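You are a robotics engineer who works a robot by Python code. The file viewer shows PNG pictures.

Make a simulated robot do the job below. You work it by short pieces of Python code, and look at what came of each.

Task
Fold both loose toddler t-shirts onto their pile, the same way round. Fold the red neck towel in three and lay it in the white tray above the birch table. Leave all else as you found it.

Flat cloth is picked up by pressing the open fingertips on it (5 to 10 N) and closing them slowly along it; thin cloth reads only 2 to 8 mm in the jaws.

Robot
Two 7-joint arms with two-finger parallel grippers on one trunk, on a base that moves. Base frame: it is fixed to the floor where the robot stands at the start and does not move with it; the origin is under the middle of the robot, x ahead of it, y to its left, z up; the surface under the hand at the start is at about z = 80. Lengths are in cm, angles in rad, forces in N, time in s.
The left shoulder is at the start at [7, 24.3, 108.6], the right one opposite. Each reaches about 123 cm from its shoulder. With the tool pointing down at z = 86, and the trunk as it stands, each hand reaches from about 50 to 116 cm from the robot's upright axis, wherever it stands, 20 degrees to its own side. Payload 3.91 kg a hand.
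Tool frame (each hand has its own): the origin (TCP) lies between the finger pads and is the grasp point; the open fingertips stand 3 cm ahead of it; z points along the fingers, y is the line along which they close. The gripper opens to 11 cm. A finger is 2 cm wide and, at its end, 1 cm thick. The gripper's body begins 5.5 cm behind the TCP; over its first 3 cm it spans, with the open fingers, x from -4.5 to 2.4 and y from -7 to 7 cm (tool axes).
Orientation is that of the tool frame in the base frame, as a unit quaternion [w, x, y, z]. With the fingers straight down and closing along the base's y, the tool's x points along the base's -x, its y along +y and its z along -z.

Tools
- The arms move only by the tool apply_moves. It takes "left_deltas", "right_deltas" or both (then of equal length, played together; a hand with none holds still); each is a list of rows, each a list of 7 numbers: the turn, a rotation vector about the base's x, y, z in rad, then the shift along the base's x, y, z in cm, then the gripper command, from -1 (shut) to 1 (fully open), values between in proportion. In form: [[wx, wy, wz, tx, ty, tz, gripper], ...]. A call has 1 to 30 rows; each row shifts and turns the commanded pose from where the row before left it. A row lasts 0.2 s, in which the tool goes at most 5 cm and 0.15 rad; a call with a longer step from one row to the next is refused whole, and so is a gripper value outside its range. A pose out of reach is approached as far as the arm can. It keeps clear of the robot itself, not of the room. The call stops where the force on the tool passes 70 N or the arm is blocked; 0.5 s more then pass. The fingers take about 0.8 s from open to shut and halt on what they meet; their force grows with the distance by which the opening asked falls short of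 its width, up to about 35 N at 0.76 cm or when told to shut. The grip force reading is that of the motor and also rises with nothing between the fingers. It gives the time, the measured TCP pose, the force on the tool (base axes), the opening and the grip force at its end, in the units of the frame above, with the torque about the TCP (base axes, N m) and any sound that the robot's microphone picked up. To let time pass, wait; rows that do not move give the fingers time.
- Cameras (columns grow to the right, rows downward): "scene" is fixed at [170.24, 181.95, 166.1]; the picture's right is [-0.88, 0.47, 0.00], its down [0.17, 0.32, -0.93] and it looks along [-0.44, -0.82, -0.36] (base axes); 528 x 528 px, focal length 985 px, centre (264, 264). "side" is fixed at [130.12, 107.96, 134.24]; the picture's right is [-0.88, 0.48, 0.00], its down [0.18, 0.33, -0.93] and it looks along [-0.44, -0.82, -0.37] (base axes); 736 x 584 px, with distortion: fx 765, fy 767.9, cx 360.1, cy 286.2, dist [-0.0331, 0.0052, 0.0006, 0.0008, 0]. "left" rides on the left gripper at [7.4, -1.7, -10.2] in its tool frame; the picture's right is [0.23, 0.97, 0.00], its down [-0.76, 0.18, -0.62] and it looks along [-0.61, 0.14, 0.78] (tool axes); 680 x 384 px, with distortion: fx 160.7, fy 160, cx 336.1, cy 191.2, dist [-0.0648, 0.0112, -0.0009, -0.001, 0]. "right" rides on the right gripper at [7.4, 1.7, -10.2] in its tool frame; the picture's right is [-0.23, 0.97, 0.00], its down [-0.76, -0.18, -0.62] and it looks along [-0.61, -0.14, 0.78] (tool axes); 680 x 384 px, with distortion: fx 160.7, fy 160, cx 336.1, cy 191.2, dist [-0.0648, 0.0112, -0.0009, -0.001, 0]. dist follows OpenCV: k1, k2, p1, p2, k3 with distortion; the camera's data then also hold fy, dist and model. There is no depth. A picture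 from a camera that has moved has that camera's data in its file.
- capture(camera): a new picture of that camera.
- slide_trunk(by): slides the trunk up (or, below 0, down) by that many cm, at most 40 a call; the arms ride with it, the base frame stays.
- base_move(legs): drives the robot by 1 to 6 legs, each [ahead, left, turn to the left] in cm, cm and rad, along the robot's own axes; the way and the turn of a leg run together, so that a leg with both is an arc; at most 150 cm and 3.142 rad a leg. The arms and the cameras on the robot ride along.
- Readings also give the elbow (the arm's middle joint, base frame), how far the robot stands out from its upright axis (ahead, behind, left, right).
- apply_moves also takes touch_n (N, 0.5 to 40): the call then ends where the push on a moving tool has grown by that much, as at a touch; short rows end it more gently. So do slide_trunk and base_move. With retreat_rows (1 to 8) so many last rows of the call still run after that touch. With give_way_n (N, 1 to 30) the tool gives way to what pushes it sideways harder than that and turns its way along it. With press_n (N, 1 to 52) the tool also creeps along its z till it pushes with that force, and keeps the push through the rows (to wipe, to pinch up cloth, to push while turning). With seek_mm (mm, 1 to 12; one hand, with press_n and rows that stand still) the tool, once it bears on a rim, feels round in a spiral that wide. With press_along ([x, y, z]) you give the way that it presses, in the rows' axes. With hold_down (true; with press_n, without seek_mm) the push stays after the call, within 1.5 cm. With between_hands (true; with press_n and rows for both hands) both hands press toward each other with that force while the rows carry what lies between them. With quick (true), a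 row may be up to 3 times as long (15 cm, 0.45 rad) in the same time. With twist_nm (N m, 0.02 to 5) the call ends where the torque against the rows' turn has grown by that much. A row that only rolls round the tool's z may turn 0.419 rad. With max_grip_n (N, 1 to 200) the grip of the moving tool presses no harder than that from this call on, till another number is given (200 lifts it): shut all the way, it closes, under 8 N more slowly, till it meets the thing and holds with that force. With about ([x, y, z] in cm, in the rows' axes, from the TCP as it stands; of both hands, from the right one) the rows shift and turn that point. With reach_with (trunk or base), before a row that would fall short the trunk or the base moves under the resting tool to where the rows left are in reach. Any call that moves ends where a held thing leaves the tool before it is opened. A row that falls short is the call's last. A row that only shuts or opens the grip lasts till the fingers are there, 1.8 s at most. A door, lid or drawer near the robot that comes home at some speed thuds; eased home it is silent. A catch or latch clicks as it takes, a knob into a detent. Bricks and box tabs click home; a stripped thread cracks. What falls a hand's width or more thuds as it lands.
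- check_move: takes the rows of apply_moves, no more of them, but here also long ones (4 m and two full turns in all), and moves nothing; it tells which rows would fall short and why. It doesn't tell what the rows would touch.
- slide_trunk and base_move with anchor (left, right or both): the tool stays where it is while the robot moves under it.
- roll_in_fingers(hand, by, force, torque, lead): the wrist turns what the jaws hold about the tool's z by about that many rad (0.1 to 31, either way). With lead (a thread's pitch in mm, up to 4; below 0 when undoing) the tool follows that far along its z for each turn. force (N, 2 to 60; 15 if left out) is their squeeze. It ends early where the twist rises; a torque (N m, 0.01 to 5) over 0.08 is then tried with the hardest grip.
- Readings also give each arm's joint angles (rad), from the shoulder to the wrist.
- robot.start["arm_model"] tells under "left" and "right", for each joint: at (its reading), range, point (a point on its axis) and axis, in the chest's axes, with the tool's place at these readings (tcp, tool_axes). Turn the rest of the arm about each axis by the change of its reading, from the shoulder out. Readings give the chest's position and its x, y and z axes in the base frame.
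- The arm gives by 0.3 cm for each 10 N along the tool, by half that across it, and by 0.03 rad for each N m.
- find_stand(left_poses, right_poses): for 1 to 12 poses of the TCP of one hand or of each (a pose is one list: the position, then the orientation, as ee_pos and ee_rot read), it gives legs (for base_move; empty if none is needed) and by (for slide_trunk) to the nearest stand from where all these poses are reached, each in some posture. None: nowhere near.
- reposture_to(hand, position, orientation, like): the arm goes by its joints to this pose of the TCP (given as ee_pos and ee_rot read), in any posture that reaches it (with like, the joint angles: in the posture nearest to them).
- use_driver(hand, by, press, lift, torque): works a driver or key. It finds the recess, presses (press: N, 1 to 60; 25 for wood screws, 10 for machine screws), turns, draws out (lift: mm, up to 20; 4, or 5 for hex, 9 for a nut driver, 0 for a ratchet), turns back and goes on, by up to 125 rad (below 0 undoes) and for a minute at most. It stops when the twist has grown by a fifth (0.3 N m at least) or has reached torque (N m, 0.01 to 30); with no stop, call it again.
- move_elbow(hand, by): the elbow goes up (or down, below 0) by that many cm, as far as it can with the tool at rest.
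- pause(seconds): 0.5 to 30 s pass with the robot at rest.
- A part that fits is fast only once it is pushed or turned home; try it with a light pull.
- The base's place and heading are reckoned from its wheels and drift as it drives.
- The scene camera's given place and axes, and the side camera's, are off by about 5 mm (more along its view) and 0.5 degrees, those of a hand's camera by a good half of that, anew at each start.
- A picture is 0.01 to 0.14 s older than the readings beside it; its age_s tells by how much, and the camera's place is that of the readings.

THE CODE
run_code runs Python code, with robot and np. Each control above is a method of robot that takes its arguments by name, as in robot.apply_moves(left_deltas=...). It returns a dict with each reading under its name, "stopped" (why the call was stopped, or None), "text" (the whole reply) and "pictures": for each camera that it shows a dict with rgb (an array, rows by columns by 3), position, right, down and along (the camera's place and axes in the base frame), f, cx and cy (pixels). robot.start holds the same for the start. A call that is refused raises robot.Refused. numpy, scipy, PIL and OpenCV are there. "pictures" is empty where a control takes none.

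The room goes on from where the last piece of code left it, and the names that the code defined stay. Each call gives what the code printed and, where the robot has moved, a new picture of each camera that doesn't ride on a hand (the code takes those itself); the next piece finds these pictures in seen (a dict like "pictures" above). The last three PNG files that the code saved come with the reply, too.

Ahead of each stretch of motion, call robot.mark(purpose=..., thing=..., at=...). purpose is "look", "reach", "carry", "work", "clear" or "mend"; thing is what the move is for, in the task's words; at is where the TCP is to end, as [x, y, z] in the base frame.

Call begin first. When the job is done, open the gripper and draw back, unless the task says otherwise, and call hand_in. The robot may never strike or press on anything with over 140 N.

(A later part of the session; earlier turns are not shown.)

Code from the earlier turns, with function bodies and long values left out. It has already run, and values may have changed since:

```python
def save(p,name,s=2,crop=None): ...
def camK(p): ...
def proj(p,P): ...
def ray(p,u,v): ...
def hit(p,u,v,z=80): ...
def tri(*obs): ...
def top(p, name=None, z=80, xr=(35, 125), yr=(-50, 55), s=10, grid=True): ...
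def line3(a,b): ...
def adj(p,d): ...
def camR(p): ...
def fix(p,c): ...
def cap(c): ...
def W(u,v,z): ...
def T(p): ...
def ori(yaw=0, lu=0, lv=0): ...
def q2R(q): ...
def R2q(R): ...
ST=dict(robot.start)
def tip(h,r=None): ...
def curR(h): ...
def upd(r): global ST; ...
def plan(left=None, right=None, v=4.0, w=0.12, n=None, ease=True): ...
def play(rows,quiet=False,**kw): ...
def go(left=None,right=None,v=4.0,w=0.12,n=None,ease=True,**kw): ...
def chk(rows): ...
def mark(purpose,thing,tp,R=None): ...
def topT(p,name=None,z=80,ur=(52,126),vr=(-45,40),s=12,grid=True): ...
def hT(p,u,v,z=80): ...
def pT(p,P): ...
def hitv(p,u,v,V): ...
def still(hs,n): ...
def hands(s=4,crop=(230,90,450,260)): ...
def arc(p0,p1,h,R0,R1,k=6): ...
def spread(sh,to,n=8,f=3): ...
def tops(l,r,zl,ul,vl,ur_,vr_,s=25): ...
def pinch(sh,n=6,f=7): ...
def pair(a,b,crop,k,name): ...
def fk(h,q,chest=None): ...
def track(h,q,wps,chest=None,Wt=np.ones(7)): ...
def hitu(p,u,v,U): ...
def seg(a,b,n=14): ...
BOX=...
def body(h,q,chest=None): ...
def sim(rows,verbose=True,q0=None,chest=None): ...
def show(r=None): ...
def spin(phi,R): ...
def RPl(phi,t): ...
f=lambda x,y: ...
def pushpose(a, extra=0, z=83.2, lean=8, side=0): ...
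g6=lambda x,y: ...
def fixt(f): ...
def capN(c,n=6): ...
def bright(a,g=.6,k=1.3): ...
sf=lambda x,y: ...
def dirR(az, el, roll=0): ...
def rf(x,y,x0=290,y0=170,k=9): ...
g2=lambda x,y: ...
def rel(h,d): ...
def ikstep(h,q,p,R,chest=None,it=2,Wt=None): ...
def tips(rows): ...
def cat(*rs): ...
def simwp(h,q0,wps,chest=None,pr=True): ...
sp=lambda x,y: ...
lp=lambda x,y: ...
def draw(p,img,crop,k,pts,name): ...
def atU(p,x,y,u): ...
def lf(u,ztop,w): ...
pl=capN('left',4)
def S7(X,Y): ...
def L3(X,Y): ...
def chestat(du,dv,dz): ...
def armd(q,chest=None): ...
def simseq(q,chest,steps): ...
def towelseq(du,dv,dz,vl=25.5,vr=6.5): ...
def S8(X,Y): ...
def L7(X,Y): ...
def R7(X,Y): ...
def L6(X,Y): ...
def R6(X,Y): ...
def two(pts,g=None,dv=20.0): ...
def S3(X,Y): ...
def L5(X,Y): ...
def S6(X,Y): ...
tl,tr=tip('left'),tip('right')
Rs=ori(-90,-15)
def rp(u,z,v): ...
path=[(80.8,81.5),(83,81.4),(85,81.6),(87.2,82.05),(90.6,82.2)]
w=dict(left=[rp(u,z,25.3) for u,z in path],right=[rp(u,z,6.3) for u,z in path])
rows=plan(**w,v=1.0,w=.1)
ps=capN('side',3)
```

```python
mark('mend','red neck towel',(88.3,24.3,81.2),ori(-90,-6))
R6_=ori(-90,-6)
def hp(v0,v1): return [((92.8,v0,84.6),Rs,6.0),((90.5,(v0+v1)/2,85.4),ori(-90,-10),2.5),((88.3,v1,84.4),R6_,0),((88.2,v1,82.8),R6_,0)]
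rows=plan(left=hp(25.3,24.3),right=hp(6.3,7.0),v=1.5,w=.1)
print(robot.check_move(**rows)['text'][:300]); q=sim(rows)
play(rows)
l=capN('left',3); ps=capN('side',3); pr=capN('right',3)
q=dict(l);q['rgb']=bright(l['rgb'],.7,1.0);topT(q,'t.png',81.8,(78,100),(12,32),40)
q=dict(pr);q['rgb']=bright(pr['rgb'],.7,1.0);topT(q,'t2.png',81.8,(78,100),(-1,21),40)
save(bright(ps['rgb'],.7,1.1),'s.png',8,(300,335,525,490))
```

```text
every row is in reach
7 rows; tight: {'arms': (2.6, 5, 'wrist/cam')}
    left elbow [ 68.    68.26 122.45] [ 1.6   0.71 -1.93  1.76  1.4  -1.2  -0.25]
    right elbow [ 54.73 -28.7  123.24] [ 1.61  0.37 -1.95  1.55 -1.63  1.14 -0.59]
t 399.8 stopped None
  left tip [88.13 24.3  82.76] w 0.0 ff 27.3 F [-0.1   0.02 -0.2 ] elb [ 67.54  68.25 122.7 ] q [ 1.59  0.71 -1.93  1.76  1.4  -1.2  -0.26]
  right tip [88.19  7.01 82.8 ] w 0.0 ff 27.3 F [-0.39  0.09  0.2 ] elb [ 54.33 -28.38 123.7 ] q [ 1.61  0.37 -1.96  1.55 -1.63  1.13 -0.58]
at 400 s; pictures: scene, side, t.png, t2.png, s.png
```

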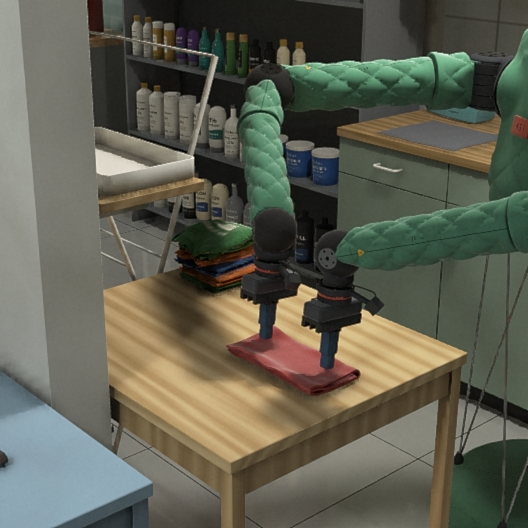

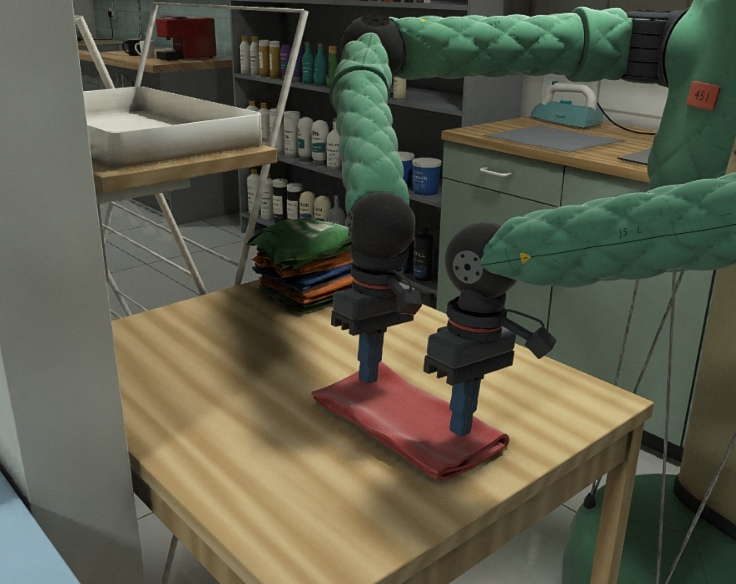

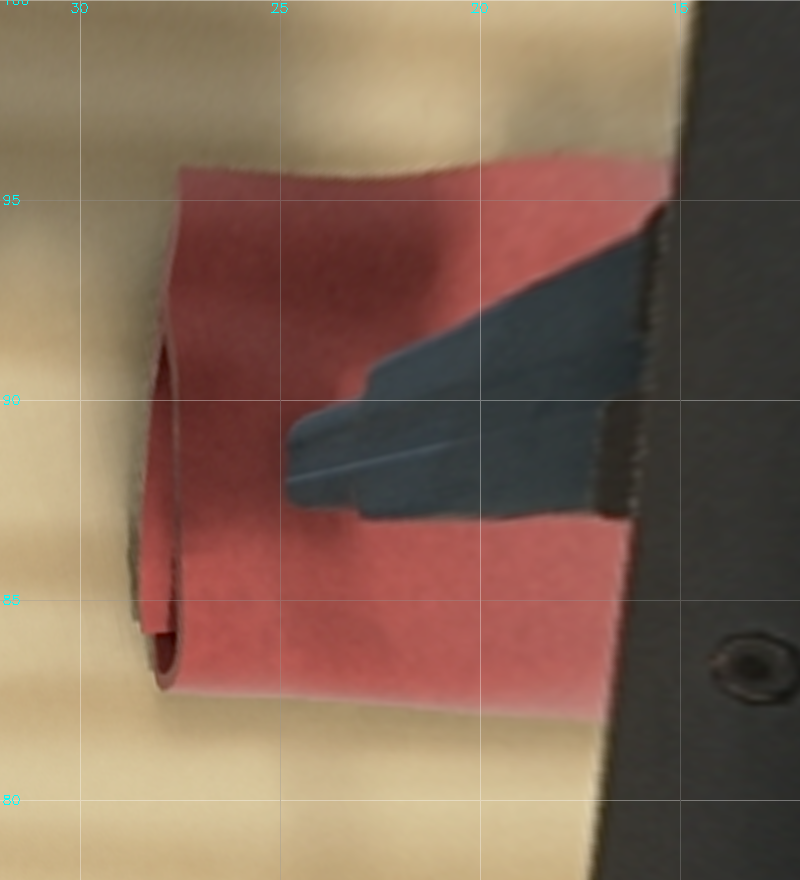

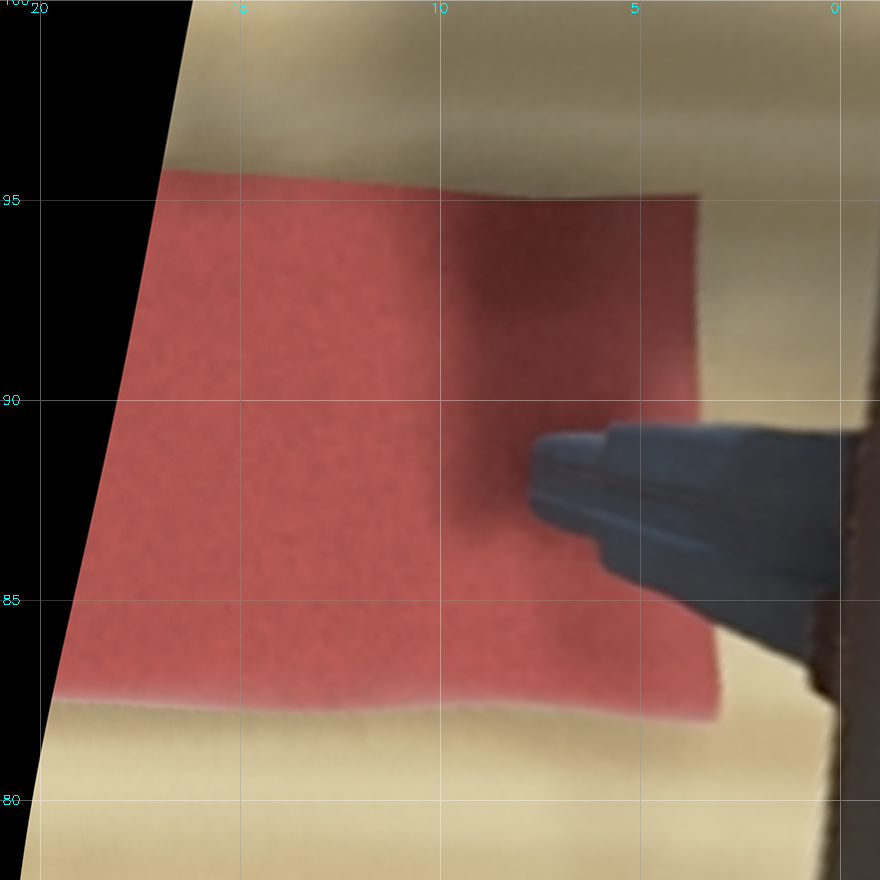

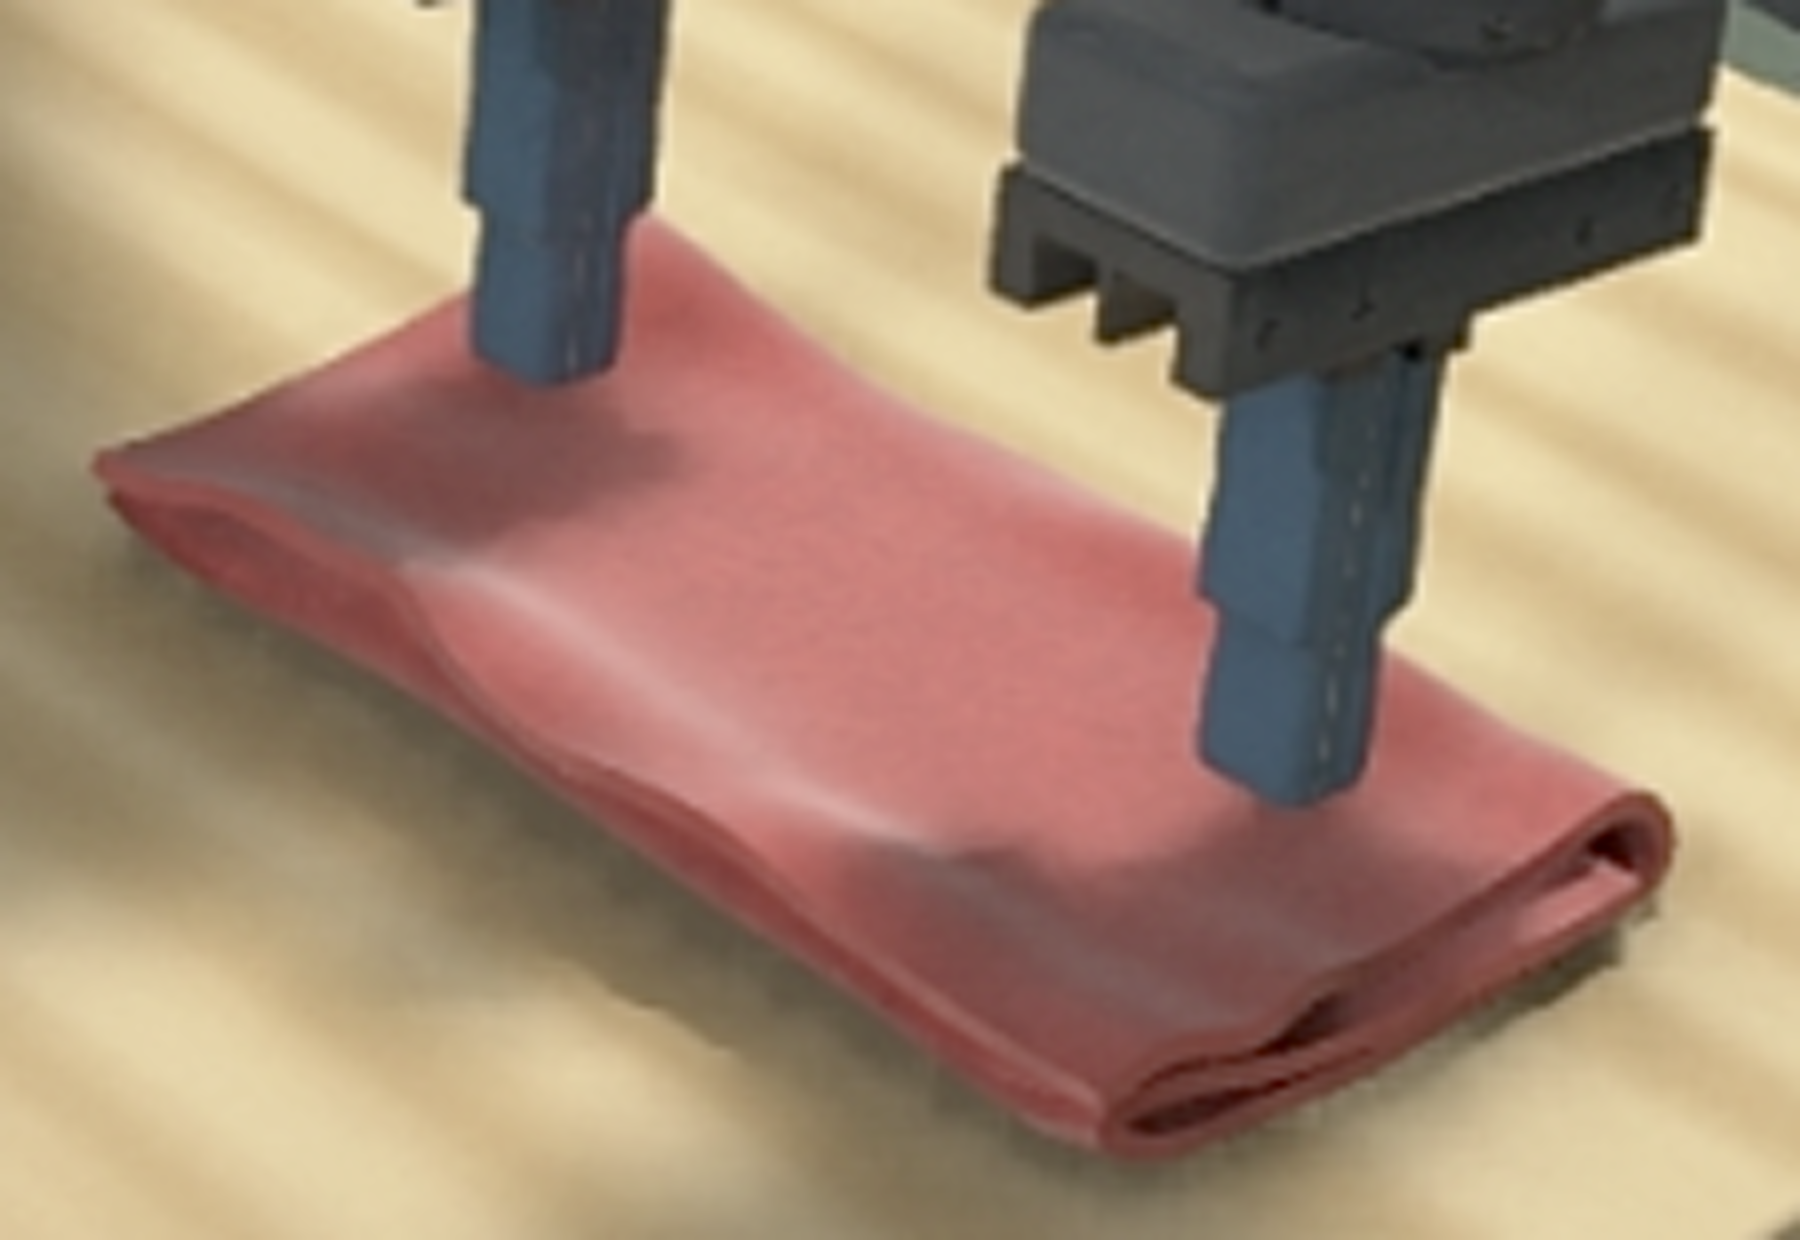

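```python
print(T(pl['position']))
for P in [(15,0),(65,12),(80,14),(72,0)]: print(P,atU(pl,*P,121.3),atU(pl,*P,119.5))
pc=capN('scene',6); ps=capN('side',6)
save(bright(ps['rgb'],.9,1.0),'s.png',8,(70,60,290,200))
save(bright(pc['rgb'],.9,1.0),'c.png',12,(85,110,215,220))
save(bright(pl['rgb'],.8,1),'l.png',5,(0,0,340,200))
```

```text
[ 55.92   3.1  102.11]
(15, 0) [121.3 -17.8 144.8] [119.5 -17.2 143.6]
(65, 12) [121.3 -18.9 140. ] [119.5 -18.3 139. ]
(80, 14) [121.3 -19.5 138.2] [119.5 -18.8 137.2]
(72, 0) [121.3 -21.4 138.3] [119.5 -20.7 137.4]
at 400 s; pictures: s.png, c.png, l.png
```

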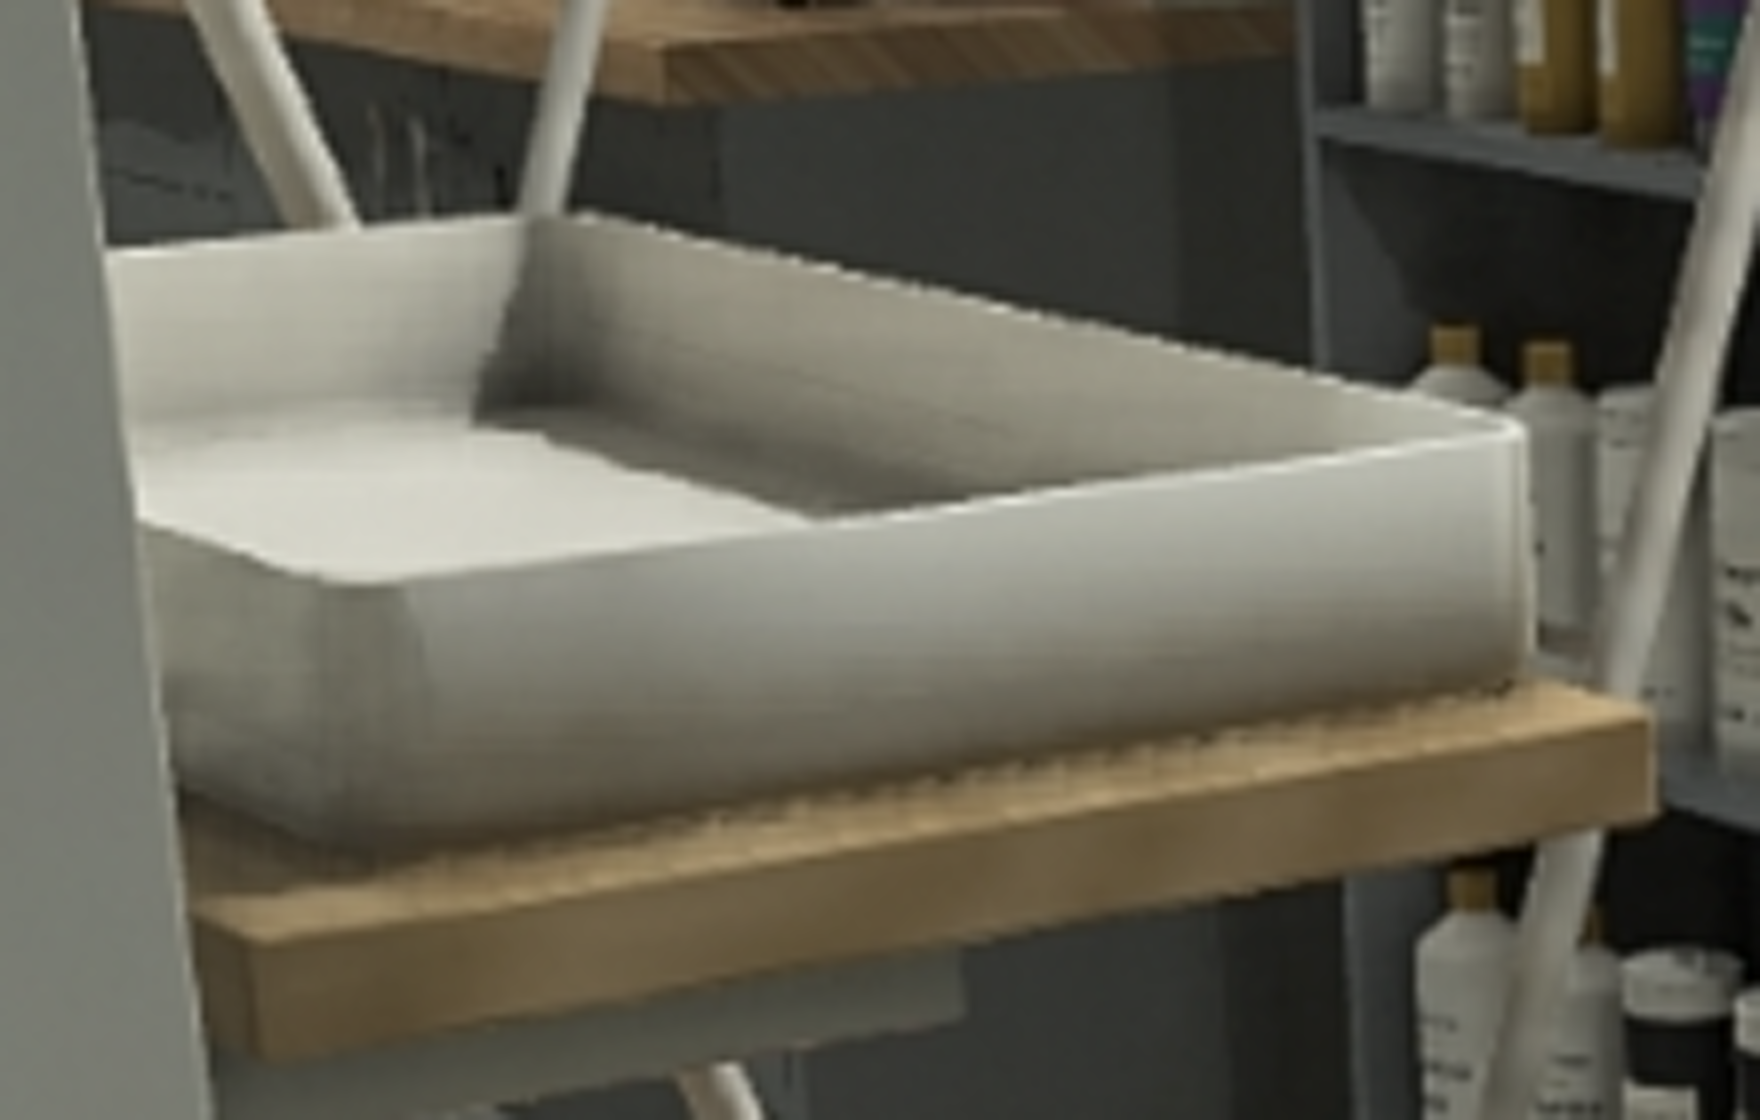

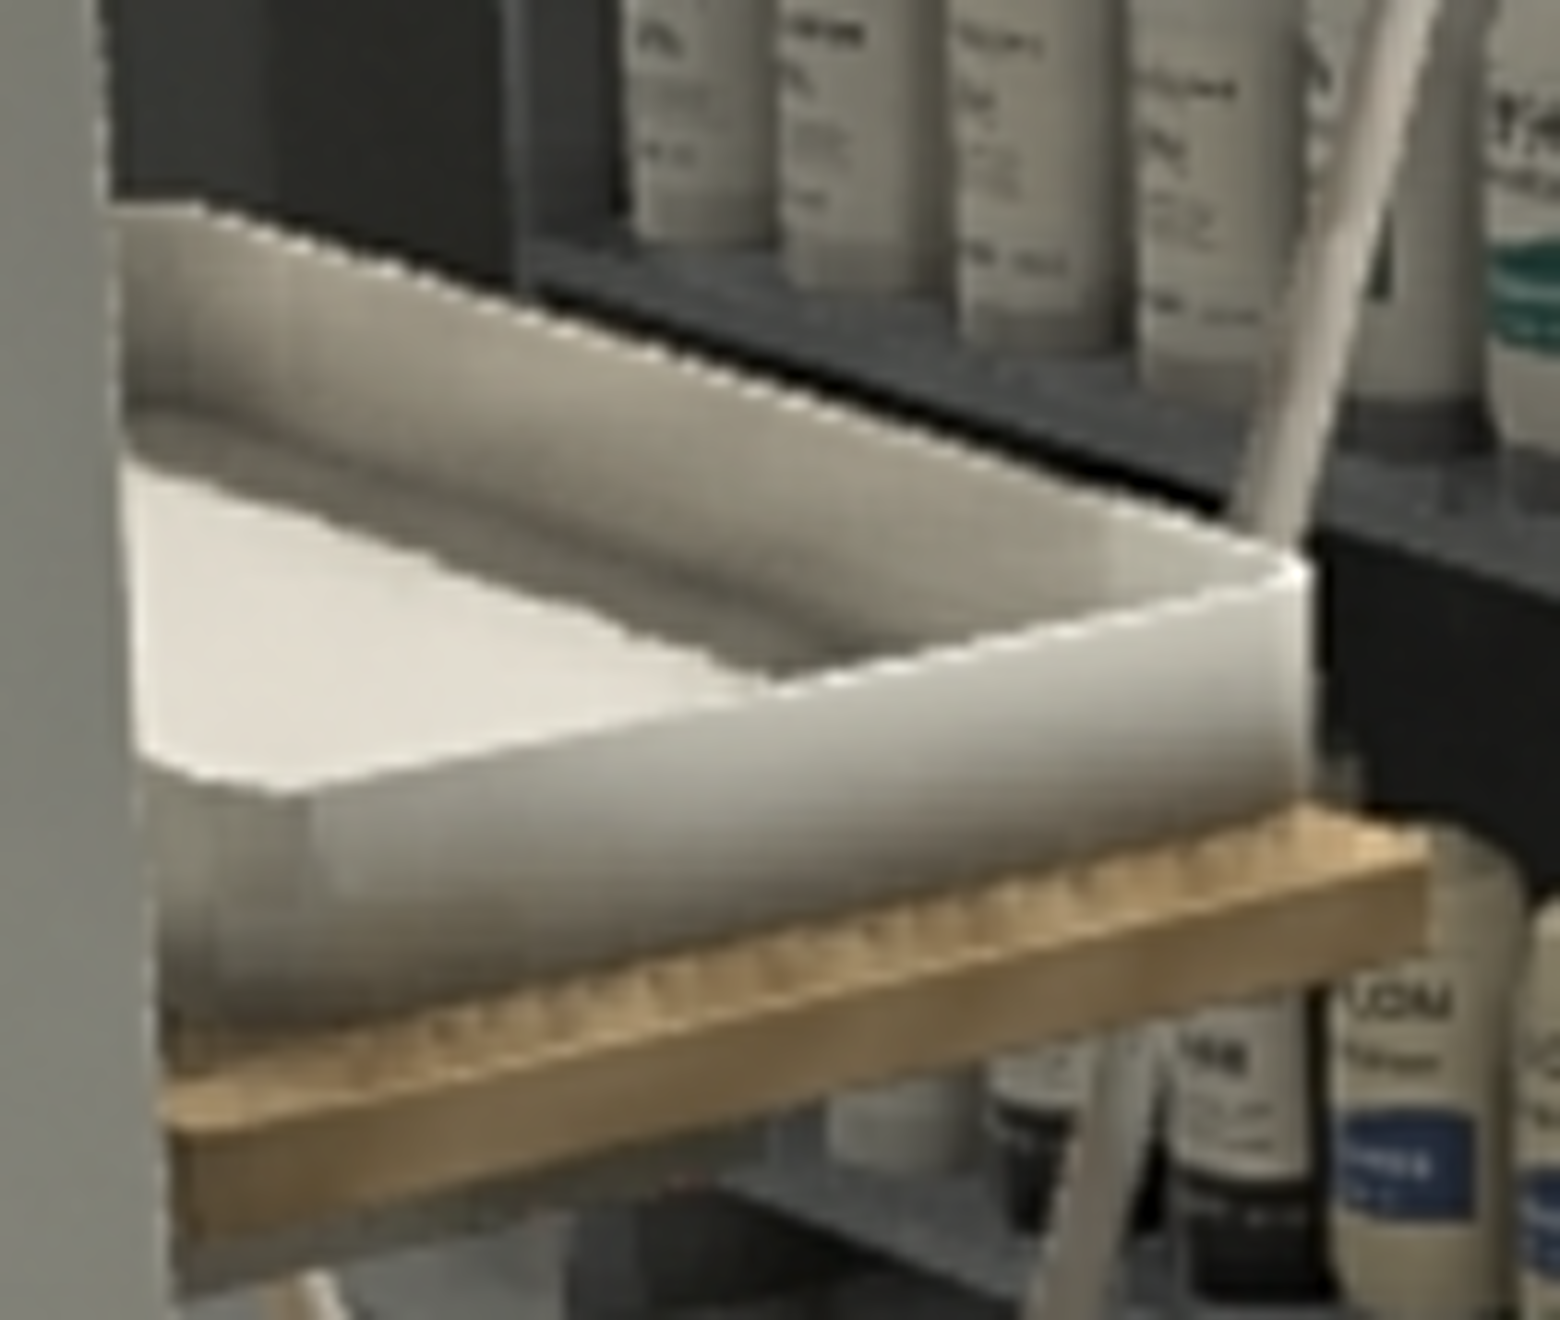

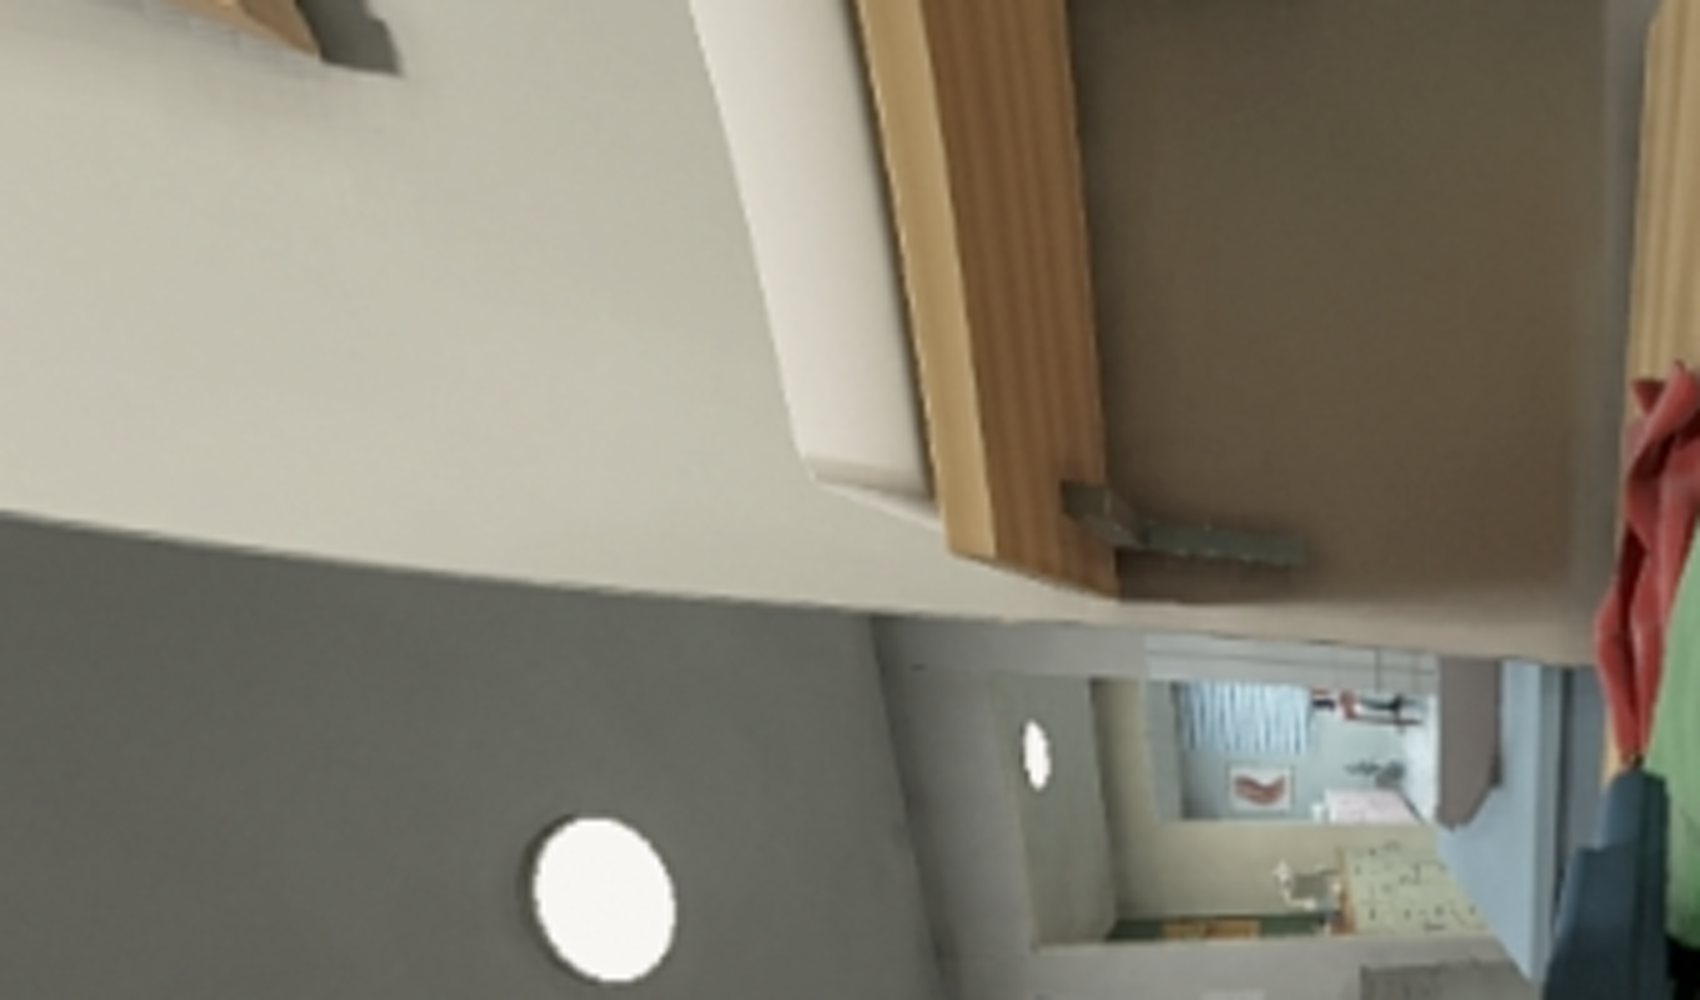

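```python
BOX['wall']=((119.5,-60,0),(135,14,250))
q0={h:np.array(ST[h+'_joint angles']) for h in('left','right')}
def pr2(pts,dv=17.3): return [((u,v+dv/2,z),R) for u,v,z,R in pts],[((u,v-dv/2,z),R) for u,v,z,R in pts]
qa=simseq(q0,None,[('lift',*pr2([(89.3,15.65,81,ori(-90)),(86,15,95,ori(-90,-6)),(85,10,115,ori(-90,-10)),(87,3,125,ori(-90,-10))]))])
for du,dv,dz,lv in [(0,0,0,12),(8,0,0,0),(8,0,0,10),(8,0,10,10)]:
    print('=====',du,dv,dz,lv)
    simseq(qa,chestat(du,dv,dz),[('tray',*pr2([(97,-12,125,ori(-90,-10,lv)),(106.5,-18,124.5,ori(-90,0,lv)),(106.5,-18,116,ori(-90,0,lv))]))])
```

```text
-- lift
left [89.3 24.3 81. ] q [ 1.55  0.67 -1.92  1.64  1.53 -1.21 -0.37] elb [ 69.  66. 121.] {}
left [86.   23.65 95.  ] q [ 1.72  0.74 -1.88  1.84  1.52 -1.32 -0.24] elb [ 67.  70. 128.] {}
left [ 85.    18.65 115.  ] q [ 1.92  0.67 -1.76  1.82  1.67 -1.5  -0.21] elb [ 67.  67. 138.] {}
left [ 87.    11.65 125.  ] q [ 1.99  0.52 -1.7   1.63  1.77 -1.59 -0.26] elb [ 68.  59. 142.] {}
right [89.3  7.  81. ] q [ 1.56  0.31 -1.95  1.41 -1.52  1.2  -0.71] elb [ 56. -26. 121.] {}
right [86.    6.35 95.  ] q [ 1.73  0.42 -1.9   1.64 -1.53  1.24 -0.59] elb [ 53. -31. 130.] {}
right [ 85.     1.35 115.  ] q [ 1.93  0.53 -1.8   1.69 -1.41  1.39 -0.66] elb [ 47. -35. 139.] {}
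right [ 87.    -5.65 125.  ] q [ 2.01  0.58 -1.76  1.57 -1.33  1.5  -0.83] elb [ 44. -37. 142.] {}
   arms (np.float64(2.5), 'wrist', 'cam')
===== 0 0 0 12
-- tray
left [ 97.    -3.35 125.  ] q [ 1.88  0.27 -1.63  1.2   1.77 -1.43 -0.41] elb [ 70.  45. 139.] {}
left [106.5   -9.35 124.5 ] q [ 1.81 -0.16 -1.61  0.27  1.87 -1.64 -0.88] elb [ 66.  23. 135.] {'joint': (0.24, 4)}
left [106.5   -9.35 116.  ] q [ 1.74 -0.05 -1.62  0.51  1.85 -1.53 -0.78] elb [ 69.  28. 132.] {}
right [ 97.   -20.65 125.  ] q [ 1.99  0.51 -1.86  1.22 -1.47  1.56 -1.14] elb [ 47. -34. 142.] {}
right [106.5  -26.65 124.5 ] q [ 1.86  0.17 -1.89  0.41 -1.43  1.72 -1.6 ] elb [ 57. -19. 137.] {}
right [106.5  -26.65 116.  ] q [ 1.8   0.25 -1.89  0.58 -1.44  1.63 -1.5 ] elb [ 57. -23. 134.] {}
   arms (np.float64(2.3), 'body', 'cam')
===== 8 0 0 0
-- tray
left [ 97.    -3.35 125.  ] q [ 1.96  0.24 -1.69  1.34  1.77 -1.58 -0.26] elb [ 77.  44. 143.] {}
left [106.5   -9.35 124.5 ] q [ 1.87 -0.03 -1.68  0.72  1.85 -1.72 -0.6 ] elb [ 76.  29. 138.] {}
left [106.5   -9.35 116.  ] q [ 1.79  0.01 -1.71  0.82  1.82 -1.62 -0.55] elb [ 78.  31. 134.] {}
right [ 97.   -20.65 125.  ] q [ 1.99  0.7  -1.78  1.44 -1.35  1.53 -1.07] elb [ 48. -41. 140.] {}
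right [106.5  -26.65 124.5 ] q [ 1.92  0.47 -1.8   0.9  -1.29  1.7  -1.38] elb [ 57. -32. 139.] {}
right [106.5  -26.65 116.  ] q [ 1.84  0.51 -1.82  0.98 -1.31  1.61 -1.34] elb [ 57. -34. 135.] {'rack': (4.45, 'upper')}
   arms (np.float64(2.5), 'wrist', 'cam')
===== 8 0 0 10
-- tray
left [ 97.    -3.35 125.  ] q [ 1.92  0.31 -1.64  1.41  1.77 -1.45 -0.24] elb [ 78.  48. 141.] {}
left [106.5   -9.35 124.5 ] q [ 1.84  0.07 -1.61  0.85  1.88 -1.58 -0.55] elb [ 78.  34. 137.] {}
left [106.5   -9.35 116.  ] q [ 1.77  0.1  -1.64  0.94  1.85 -1.49 -0.51] elb [ 79.  36. 133.] {}
right [ 97.   -20.65 125.  ] q [ 2.04  0.66 -1.84  1.47 -1.45  1.57 -1.03] elb [ 49. -40. 142.] {}
right [106.5  -26.65 124.5 ] q [ 1.95  0.45 -1.87  0.95 -1.39  1.7  -1.34] elb [ 58. -31. 140.] {}
right [106.5  -26.65 116.  ] q [ 1.88  0.48 -1.89  1.03 -1.42  1.61 -1.29] elb [ 58. -33. 137.] {}
   arms (np.float64(2.5), 'body', 'cam')
===== 8 0 10 10
-- tray
left [ 97.    -3.35 125.  ] q [ 1.83  0.33 -1.69  1.48  1.68 -1.35 -0.2 ] elb [ 79.  48. 146.] {}
left [106.5   -9.35 124.5 ] q [ 1.75  0.1  -1.65  0.95  1.83 -1.48 -0.51] elb [ 79.  36. 143.] {}
left [106.5   -9.35 116.  ] q [ 1.68  0.12 -1.68  0.99  1.79 -1.39 -0.5 ] elb [ 80.  37. 138.] {}
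right [ 97.   -20.65 125.  ] q [ 1.95  0.68 -1.89  1.54 -1.52  1.46 -0.97] elb [ 49. -41. 148.] {}
right [106.5  -26.65 124.5 ] q [ 1.87  0.49 -1.9   1.04 -1.42  1.6  -1.29] elb [ 58. -33. 146.] {}
right [106.5  -26.65 116.  ] q [ 1.79  0.5  -1.92  1.07 -1.45  1.51 -1.25] elb [ 58. -34. 142.] {}
   arms (np.float64(2.5), 'body', 'cam')
at 400 s; pictures: none, as the robot has not moved
```

```python
for du,dv,dz,lv in [(0,0,0,0),(0,0,0,6),(0,0,14,0),(0,0,14,5)]:
    print('=====',du,dv,dz,lv)
    simseq(qa,chestat(du,dv,dz),[('tray',*pr2([(97,-12,125,ori(-90,-14,lv)),(106,-18,124.5,ori(-90,-10,lv)),(106,-18,116,ori(-90,0,lv))]))])
def S8(X,Y): return (ps,70+X/8,60+Y/8)
print('shelf corner',[np.round(hT(*S8(1655,712),z),1) for z in (114,114.6,115)],[np.round(hT(*S8(258,940),z),1) for z in (114,114.6,115)])
for z in (118.3,118.8): print('rim',[np.round(hT(*S8(*P),z),1) for P in [(1530,430),(360,585),(575,212),(105,258),(140,520)]])
```

```text
===== 0 0 0 0
-- tray
left [ 97.    -3.35 125.  ] q [ 1.93  0.19 -1.72  1.16  1.7  -1.55 -0.4 ] elb [ 69.  41. 141.] {}
left [106.    -9.35 124.5 ] q [ 1.85 -0.13 -1.71  0.47  1.73 -1.61 -0.76] elb [ 66.  24. 137.] {}
left [106.    -9.35 116.  ] q [ 1.74 -0.27 -1.7   0.14  1.77 -1.7  -0.94] elb [ 64.  17. 131.] {'joint': (0.1, 4), 'err': (-0.25, '')}
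right [ 97.   -20.65 125.  ] q [ 1.95  0.59 -1.77  1.24 -1.38  1.46 -1.16] elb [ 45. -37. 140.] {}
right [106.   -26.65 124.5 ] q [ 1.87  0.37 -1.77  0.7  -1.34  1.55 -1.47] elb [ 53. -28. 138.] {}
right [106.   -26.65 116.  ] q [ 1.78  0.28 -1.8   0.52 -1.32  1.65 -1.56] elb [ 56. -24. 133.] {}
   arms (np.float64(2.7), 'wrist', 'cam')
===== 0 0 0 6
-- tray
left [ 97.    -3.35 125.  ] q [ 1.91  0.23 -1.68  1.2   1.7  -1.47 -0.38] elb [ 70.  44. 141.] {}
left [106.    -9.35 124.5 ] q [ 1.84 -0.05 -1.67  0.59  1.75 -1.54 -0.7 ] elb [ 68.  28. 137.] {}
left [106.    -9.35 116.  ] q [ 1.74 -0.12 -1.65  0.42  1.81 -1.61 -0.8 ] elb [ 68.  24. 132.] {}
right [ 97.   -20.65 125.  ] q [ 1.97  0.57 -1.81  1.26 -1.45  1.48 -1.13] elb [ 45. -36. 141.] {}
right [106.   -26.65 124.5 ] q [ 1.89  0.36 -1.81  0.74 -1.41  1.55 -1.44] elb [ 53. -28. 138.] {}
right [106.   -26.65 116.  ] q [ 1.79  0.28 -1.84  0.58 -1.39  1.64 -1.52] elb [ 56. -24. 134.] {}
   arms (np.float64(2.4), 'body', 'cam')
===== 0 0 14 0
-- tray
left [ 97.    -3.35 125.  ] q [ 1.81  0.22 -1.78  1.25  1.61 -1.42 -0.32] elb [ 71.  42. 149.] {}
left [106.    -9.35 124.5 ] q [ 1.73 -0.04 -1.75  0.67  1.67 -1.47 -0.64] elb [ 69.  28. 145.] {}
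left [106.    -9.35 116.  ] q [ 1.62 -0.16 -1.73  0.4   1.74 -1.55 -0.8 ] elb [ 68.  23. 139.] {}
right [ 97.   -20.65 125.  ] q [ 1.83  0.63 -1.82  1.33 -1.46  1.31 -1.1 ] elb [ 45. -39. 148.] {}
right [106.   -26.65 124.5 ] q [ 1.76  0.43 -1.8   0.84 -1.38  1.4  -1.4 ] elb [ 52. -31. 145.] {}
right [106.   -26.65 116.  ] q [ 1.66  0.32 -1.82  0.62 -1.34  1.5  -1.51] elb [ 56. -26. 140.] {}
   arms (np.float64(2.5), 'wrist', 'cam')
===== 0 0 14 5
-- tray
left [ 97.    -3.35 125.  ] q [ 1.8   0.25 -1.75  1.29  1.61 -1.35 -0.31] elb [ 72.  44. 148.] {}
left [106.    -9.35 124.5 ] q [ 1.72  0.01 -1.72  0.74  1.69 -1.41 -0.62] elb [ 70.  31. 145.] {}
left [106.    -9.35 116.  ] q [ 1.61 -0.08 -1.69  0.52  1.76 -1.48 -0.76] elb [ 69.  26. 139.] {}
right [ 97.   -20.65 125.  ] q [ 1.85  0.61 -1.86  1.34 -1.52  1.33 -1.06] elb [ 46. -38. 149.] {}
right [106.   -26.65 124.5 ] q [ 1.77  0.42 -1.84  0.87 -1.43  1.4  -1.37] elb [ 53. -31. 146.] {}
right [106.   -26.65 116.  ] q [ 1.67  0.32 -1.86  0.66 -1.4   1.5  -1.47] elb [ 56. -26. 141.] {}
   arms (np.float64(2.4), 'body', 'cam')
shelf corner [array([ 95.5,  -2.4, 114. ]), array([ 97.2,  -0. , 114.6]), array([ 98.2,   1.5, 115. ])] [array([118.7,  -2.3, 114. ]), array([119.6,   0.1, 114.6]), array([120.3,   1.6, 115. ])]
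rim [array([ 96.5,  -4.1, 118.3]), array([116.1,  -3.6, 118.3]), array([ 96.5, -37.4, 118.3]), array([106.1, -37.1, 118.3]), array([116.5, -10.4, 118.3])]
rim [array([ 98.2,  -1.6, 118.8]), array([117.2,  -1.1, 118.8]), array([ 98.2, -33.8, 118.8]), array([107.5, -33.5, 118.8]), array([117.5,  -7.6, 118.8])]
at 400 s; pictures: none, as the robot has not moved
```

```python
mark('reach','red neck towel',(89.2,24.3,81),ori(-90))
w=dict(left=[((88.8,24.3,83.2),ori(-90,-2),4),((89.2,24.3,82.9),ori(-90),6.5),((89.2,24.3,81.35),ori(-90),6.5)],right=[((88.8,7.0,83.2),ori(-90,-2),4),((89.1,7.0,82.9),ori(-90),6.5),((89.1,7.0,81.35),ori(-90),6.5)])
rows=plan(**w,v=1.0);q=sim(rows);play(rows,quiet=True)
play(still(['left','right'],3),press_n=9)
hands(3,(190,60,490,240));import shutil;shutil.copy('h.png','h0.png')
n=5;rows={h+'_deltas':[[0,0,0,0,0,0,6.5*(1-(i+1)/n)/5.5-1] for i in range(n)] for h in('left','right')}
play(rows,press_n=9,max_grip_n=14)
l,pr=hands(4,(230,80,450,240)); ps=capN('side',3)
save(bright(ps['rgb'],.7,1.1),'s.png',8,(300,335,525,490))
```

```text
5 rows; tight: {'right shelf': (6.87, 2, 'wrist'), 'arms': (2.57, 2, 'wrist/cam')}
    left elbow [ 68.56  66.95 121.36] [ 1.56  0.68 -1.92  1.67  1.52 -1.22 -0.36]
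    right elbow [ 55.84 -26.69 121.91] [ 1.58  0.33 -1.94  1.44 -1.53  1.2  -0.68]
t 402.0 stopped None
  left tip [89.21 24.31 81.05] w 6.54 ff 0.1 F [0.69 0.36 5.5 ] elb [ 68.14  66.79 121.4 ] q [ 1.56  0.68 -1.92  1.66  1.52 -1.22 -0.36]
  right tip [89.12  7.   81.05] w 6.48 ff 0.0 F [-1.01 -1.31  6.9 ] elb [ 55.35 -26.56 121.7 ] q [ 1.57  0.33 -1.94  1.44 -1.53  1.2  -0.69]
t 406.3 stopped None
  left tip [89.32 24.26 80.97] w 2.01 ff 10.3 F [ 1.36 -0.81 10.2 ] elb [ 68.14  66.79 121.2 ] q [ 1.56  0.68 -1.92  1.66  1.52 -1.22 -0.36]
  right tip [89.2   7.06 81.02] w 1.98 ff 11.5 F [ 1.67 -0.78  8.7 ] elb [ 55.37 -26.46 121.6 ] q [ 1.57  0.33 -1.94  1.44 -1.53  1.2  -0.68]
at 406 s; pictures: scene, side, h0.png, h.png, s.png
```

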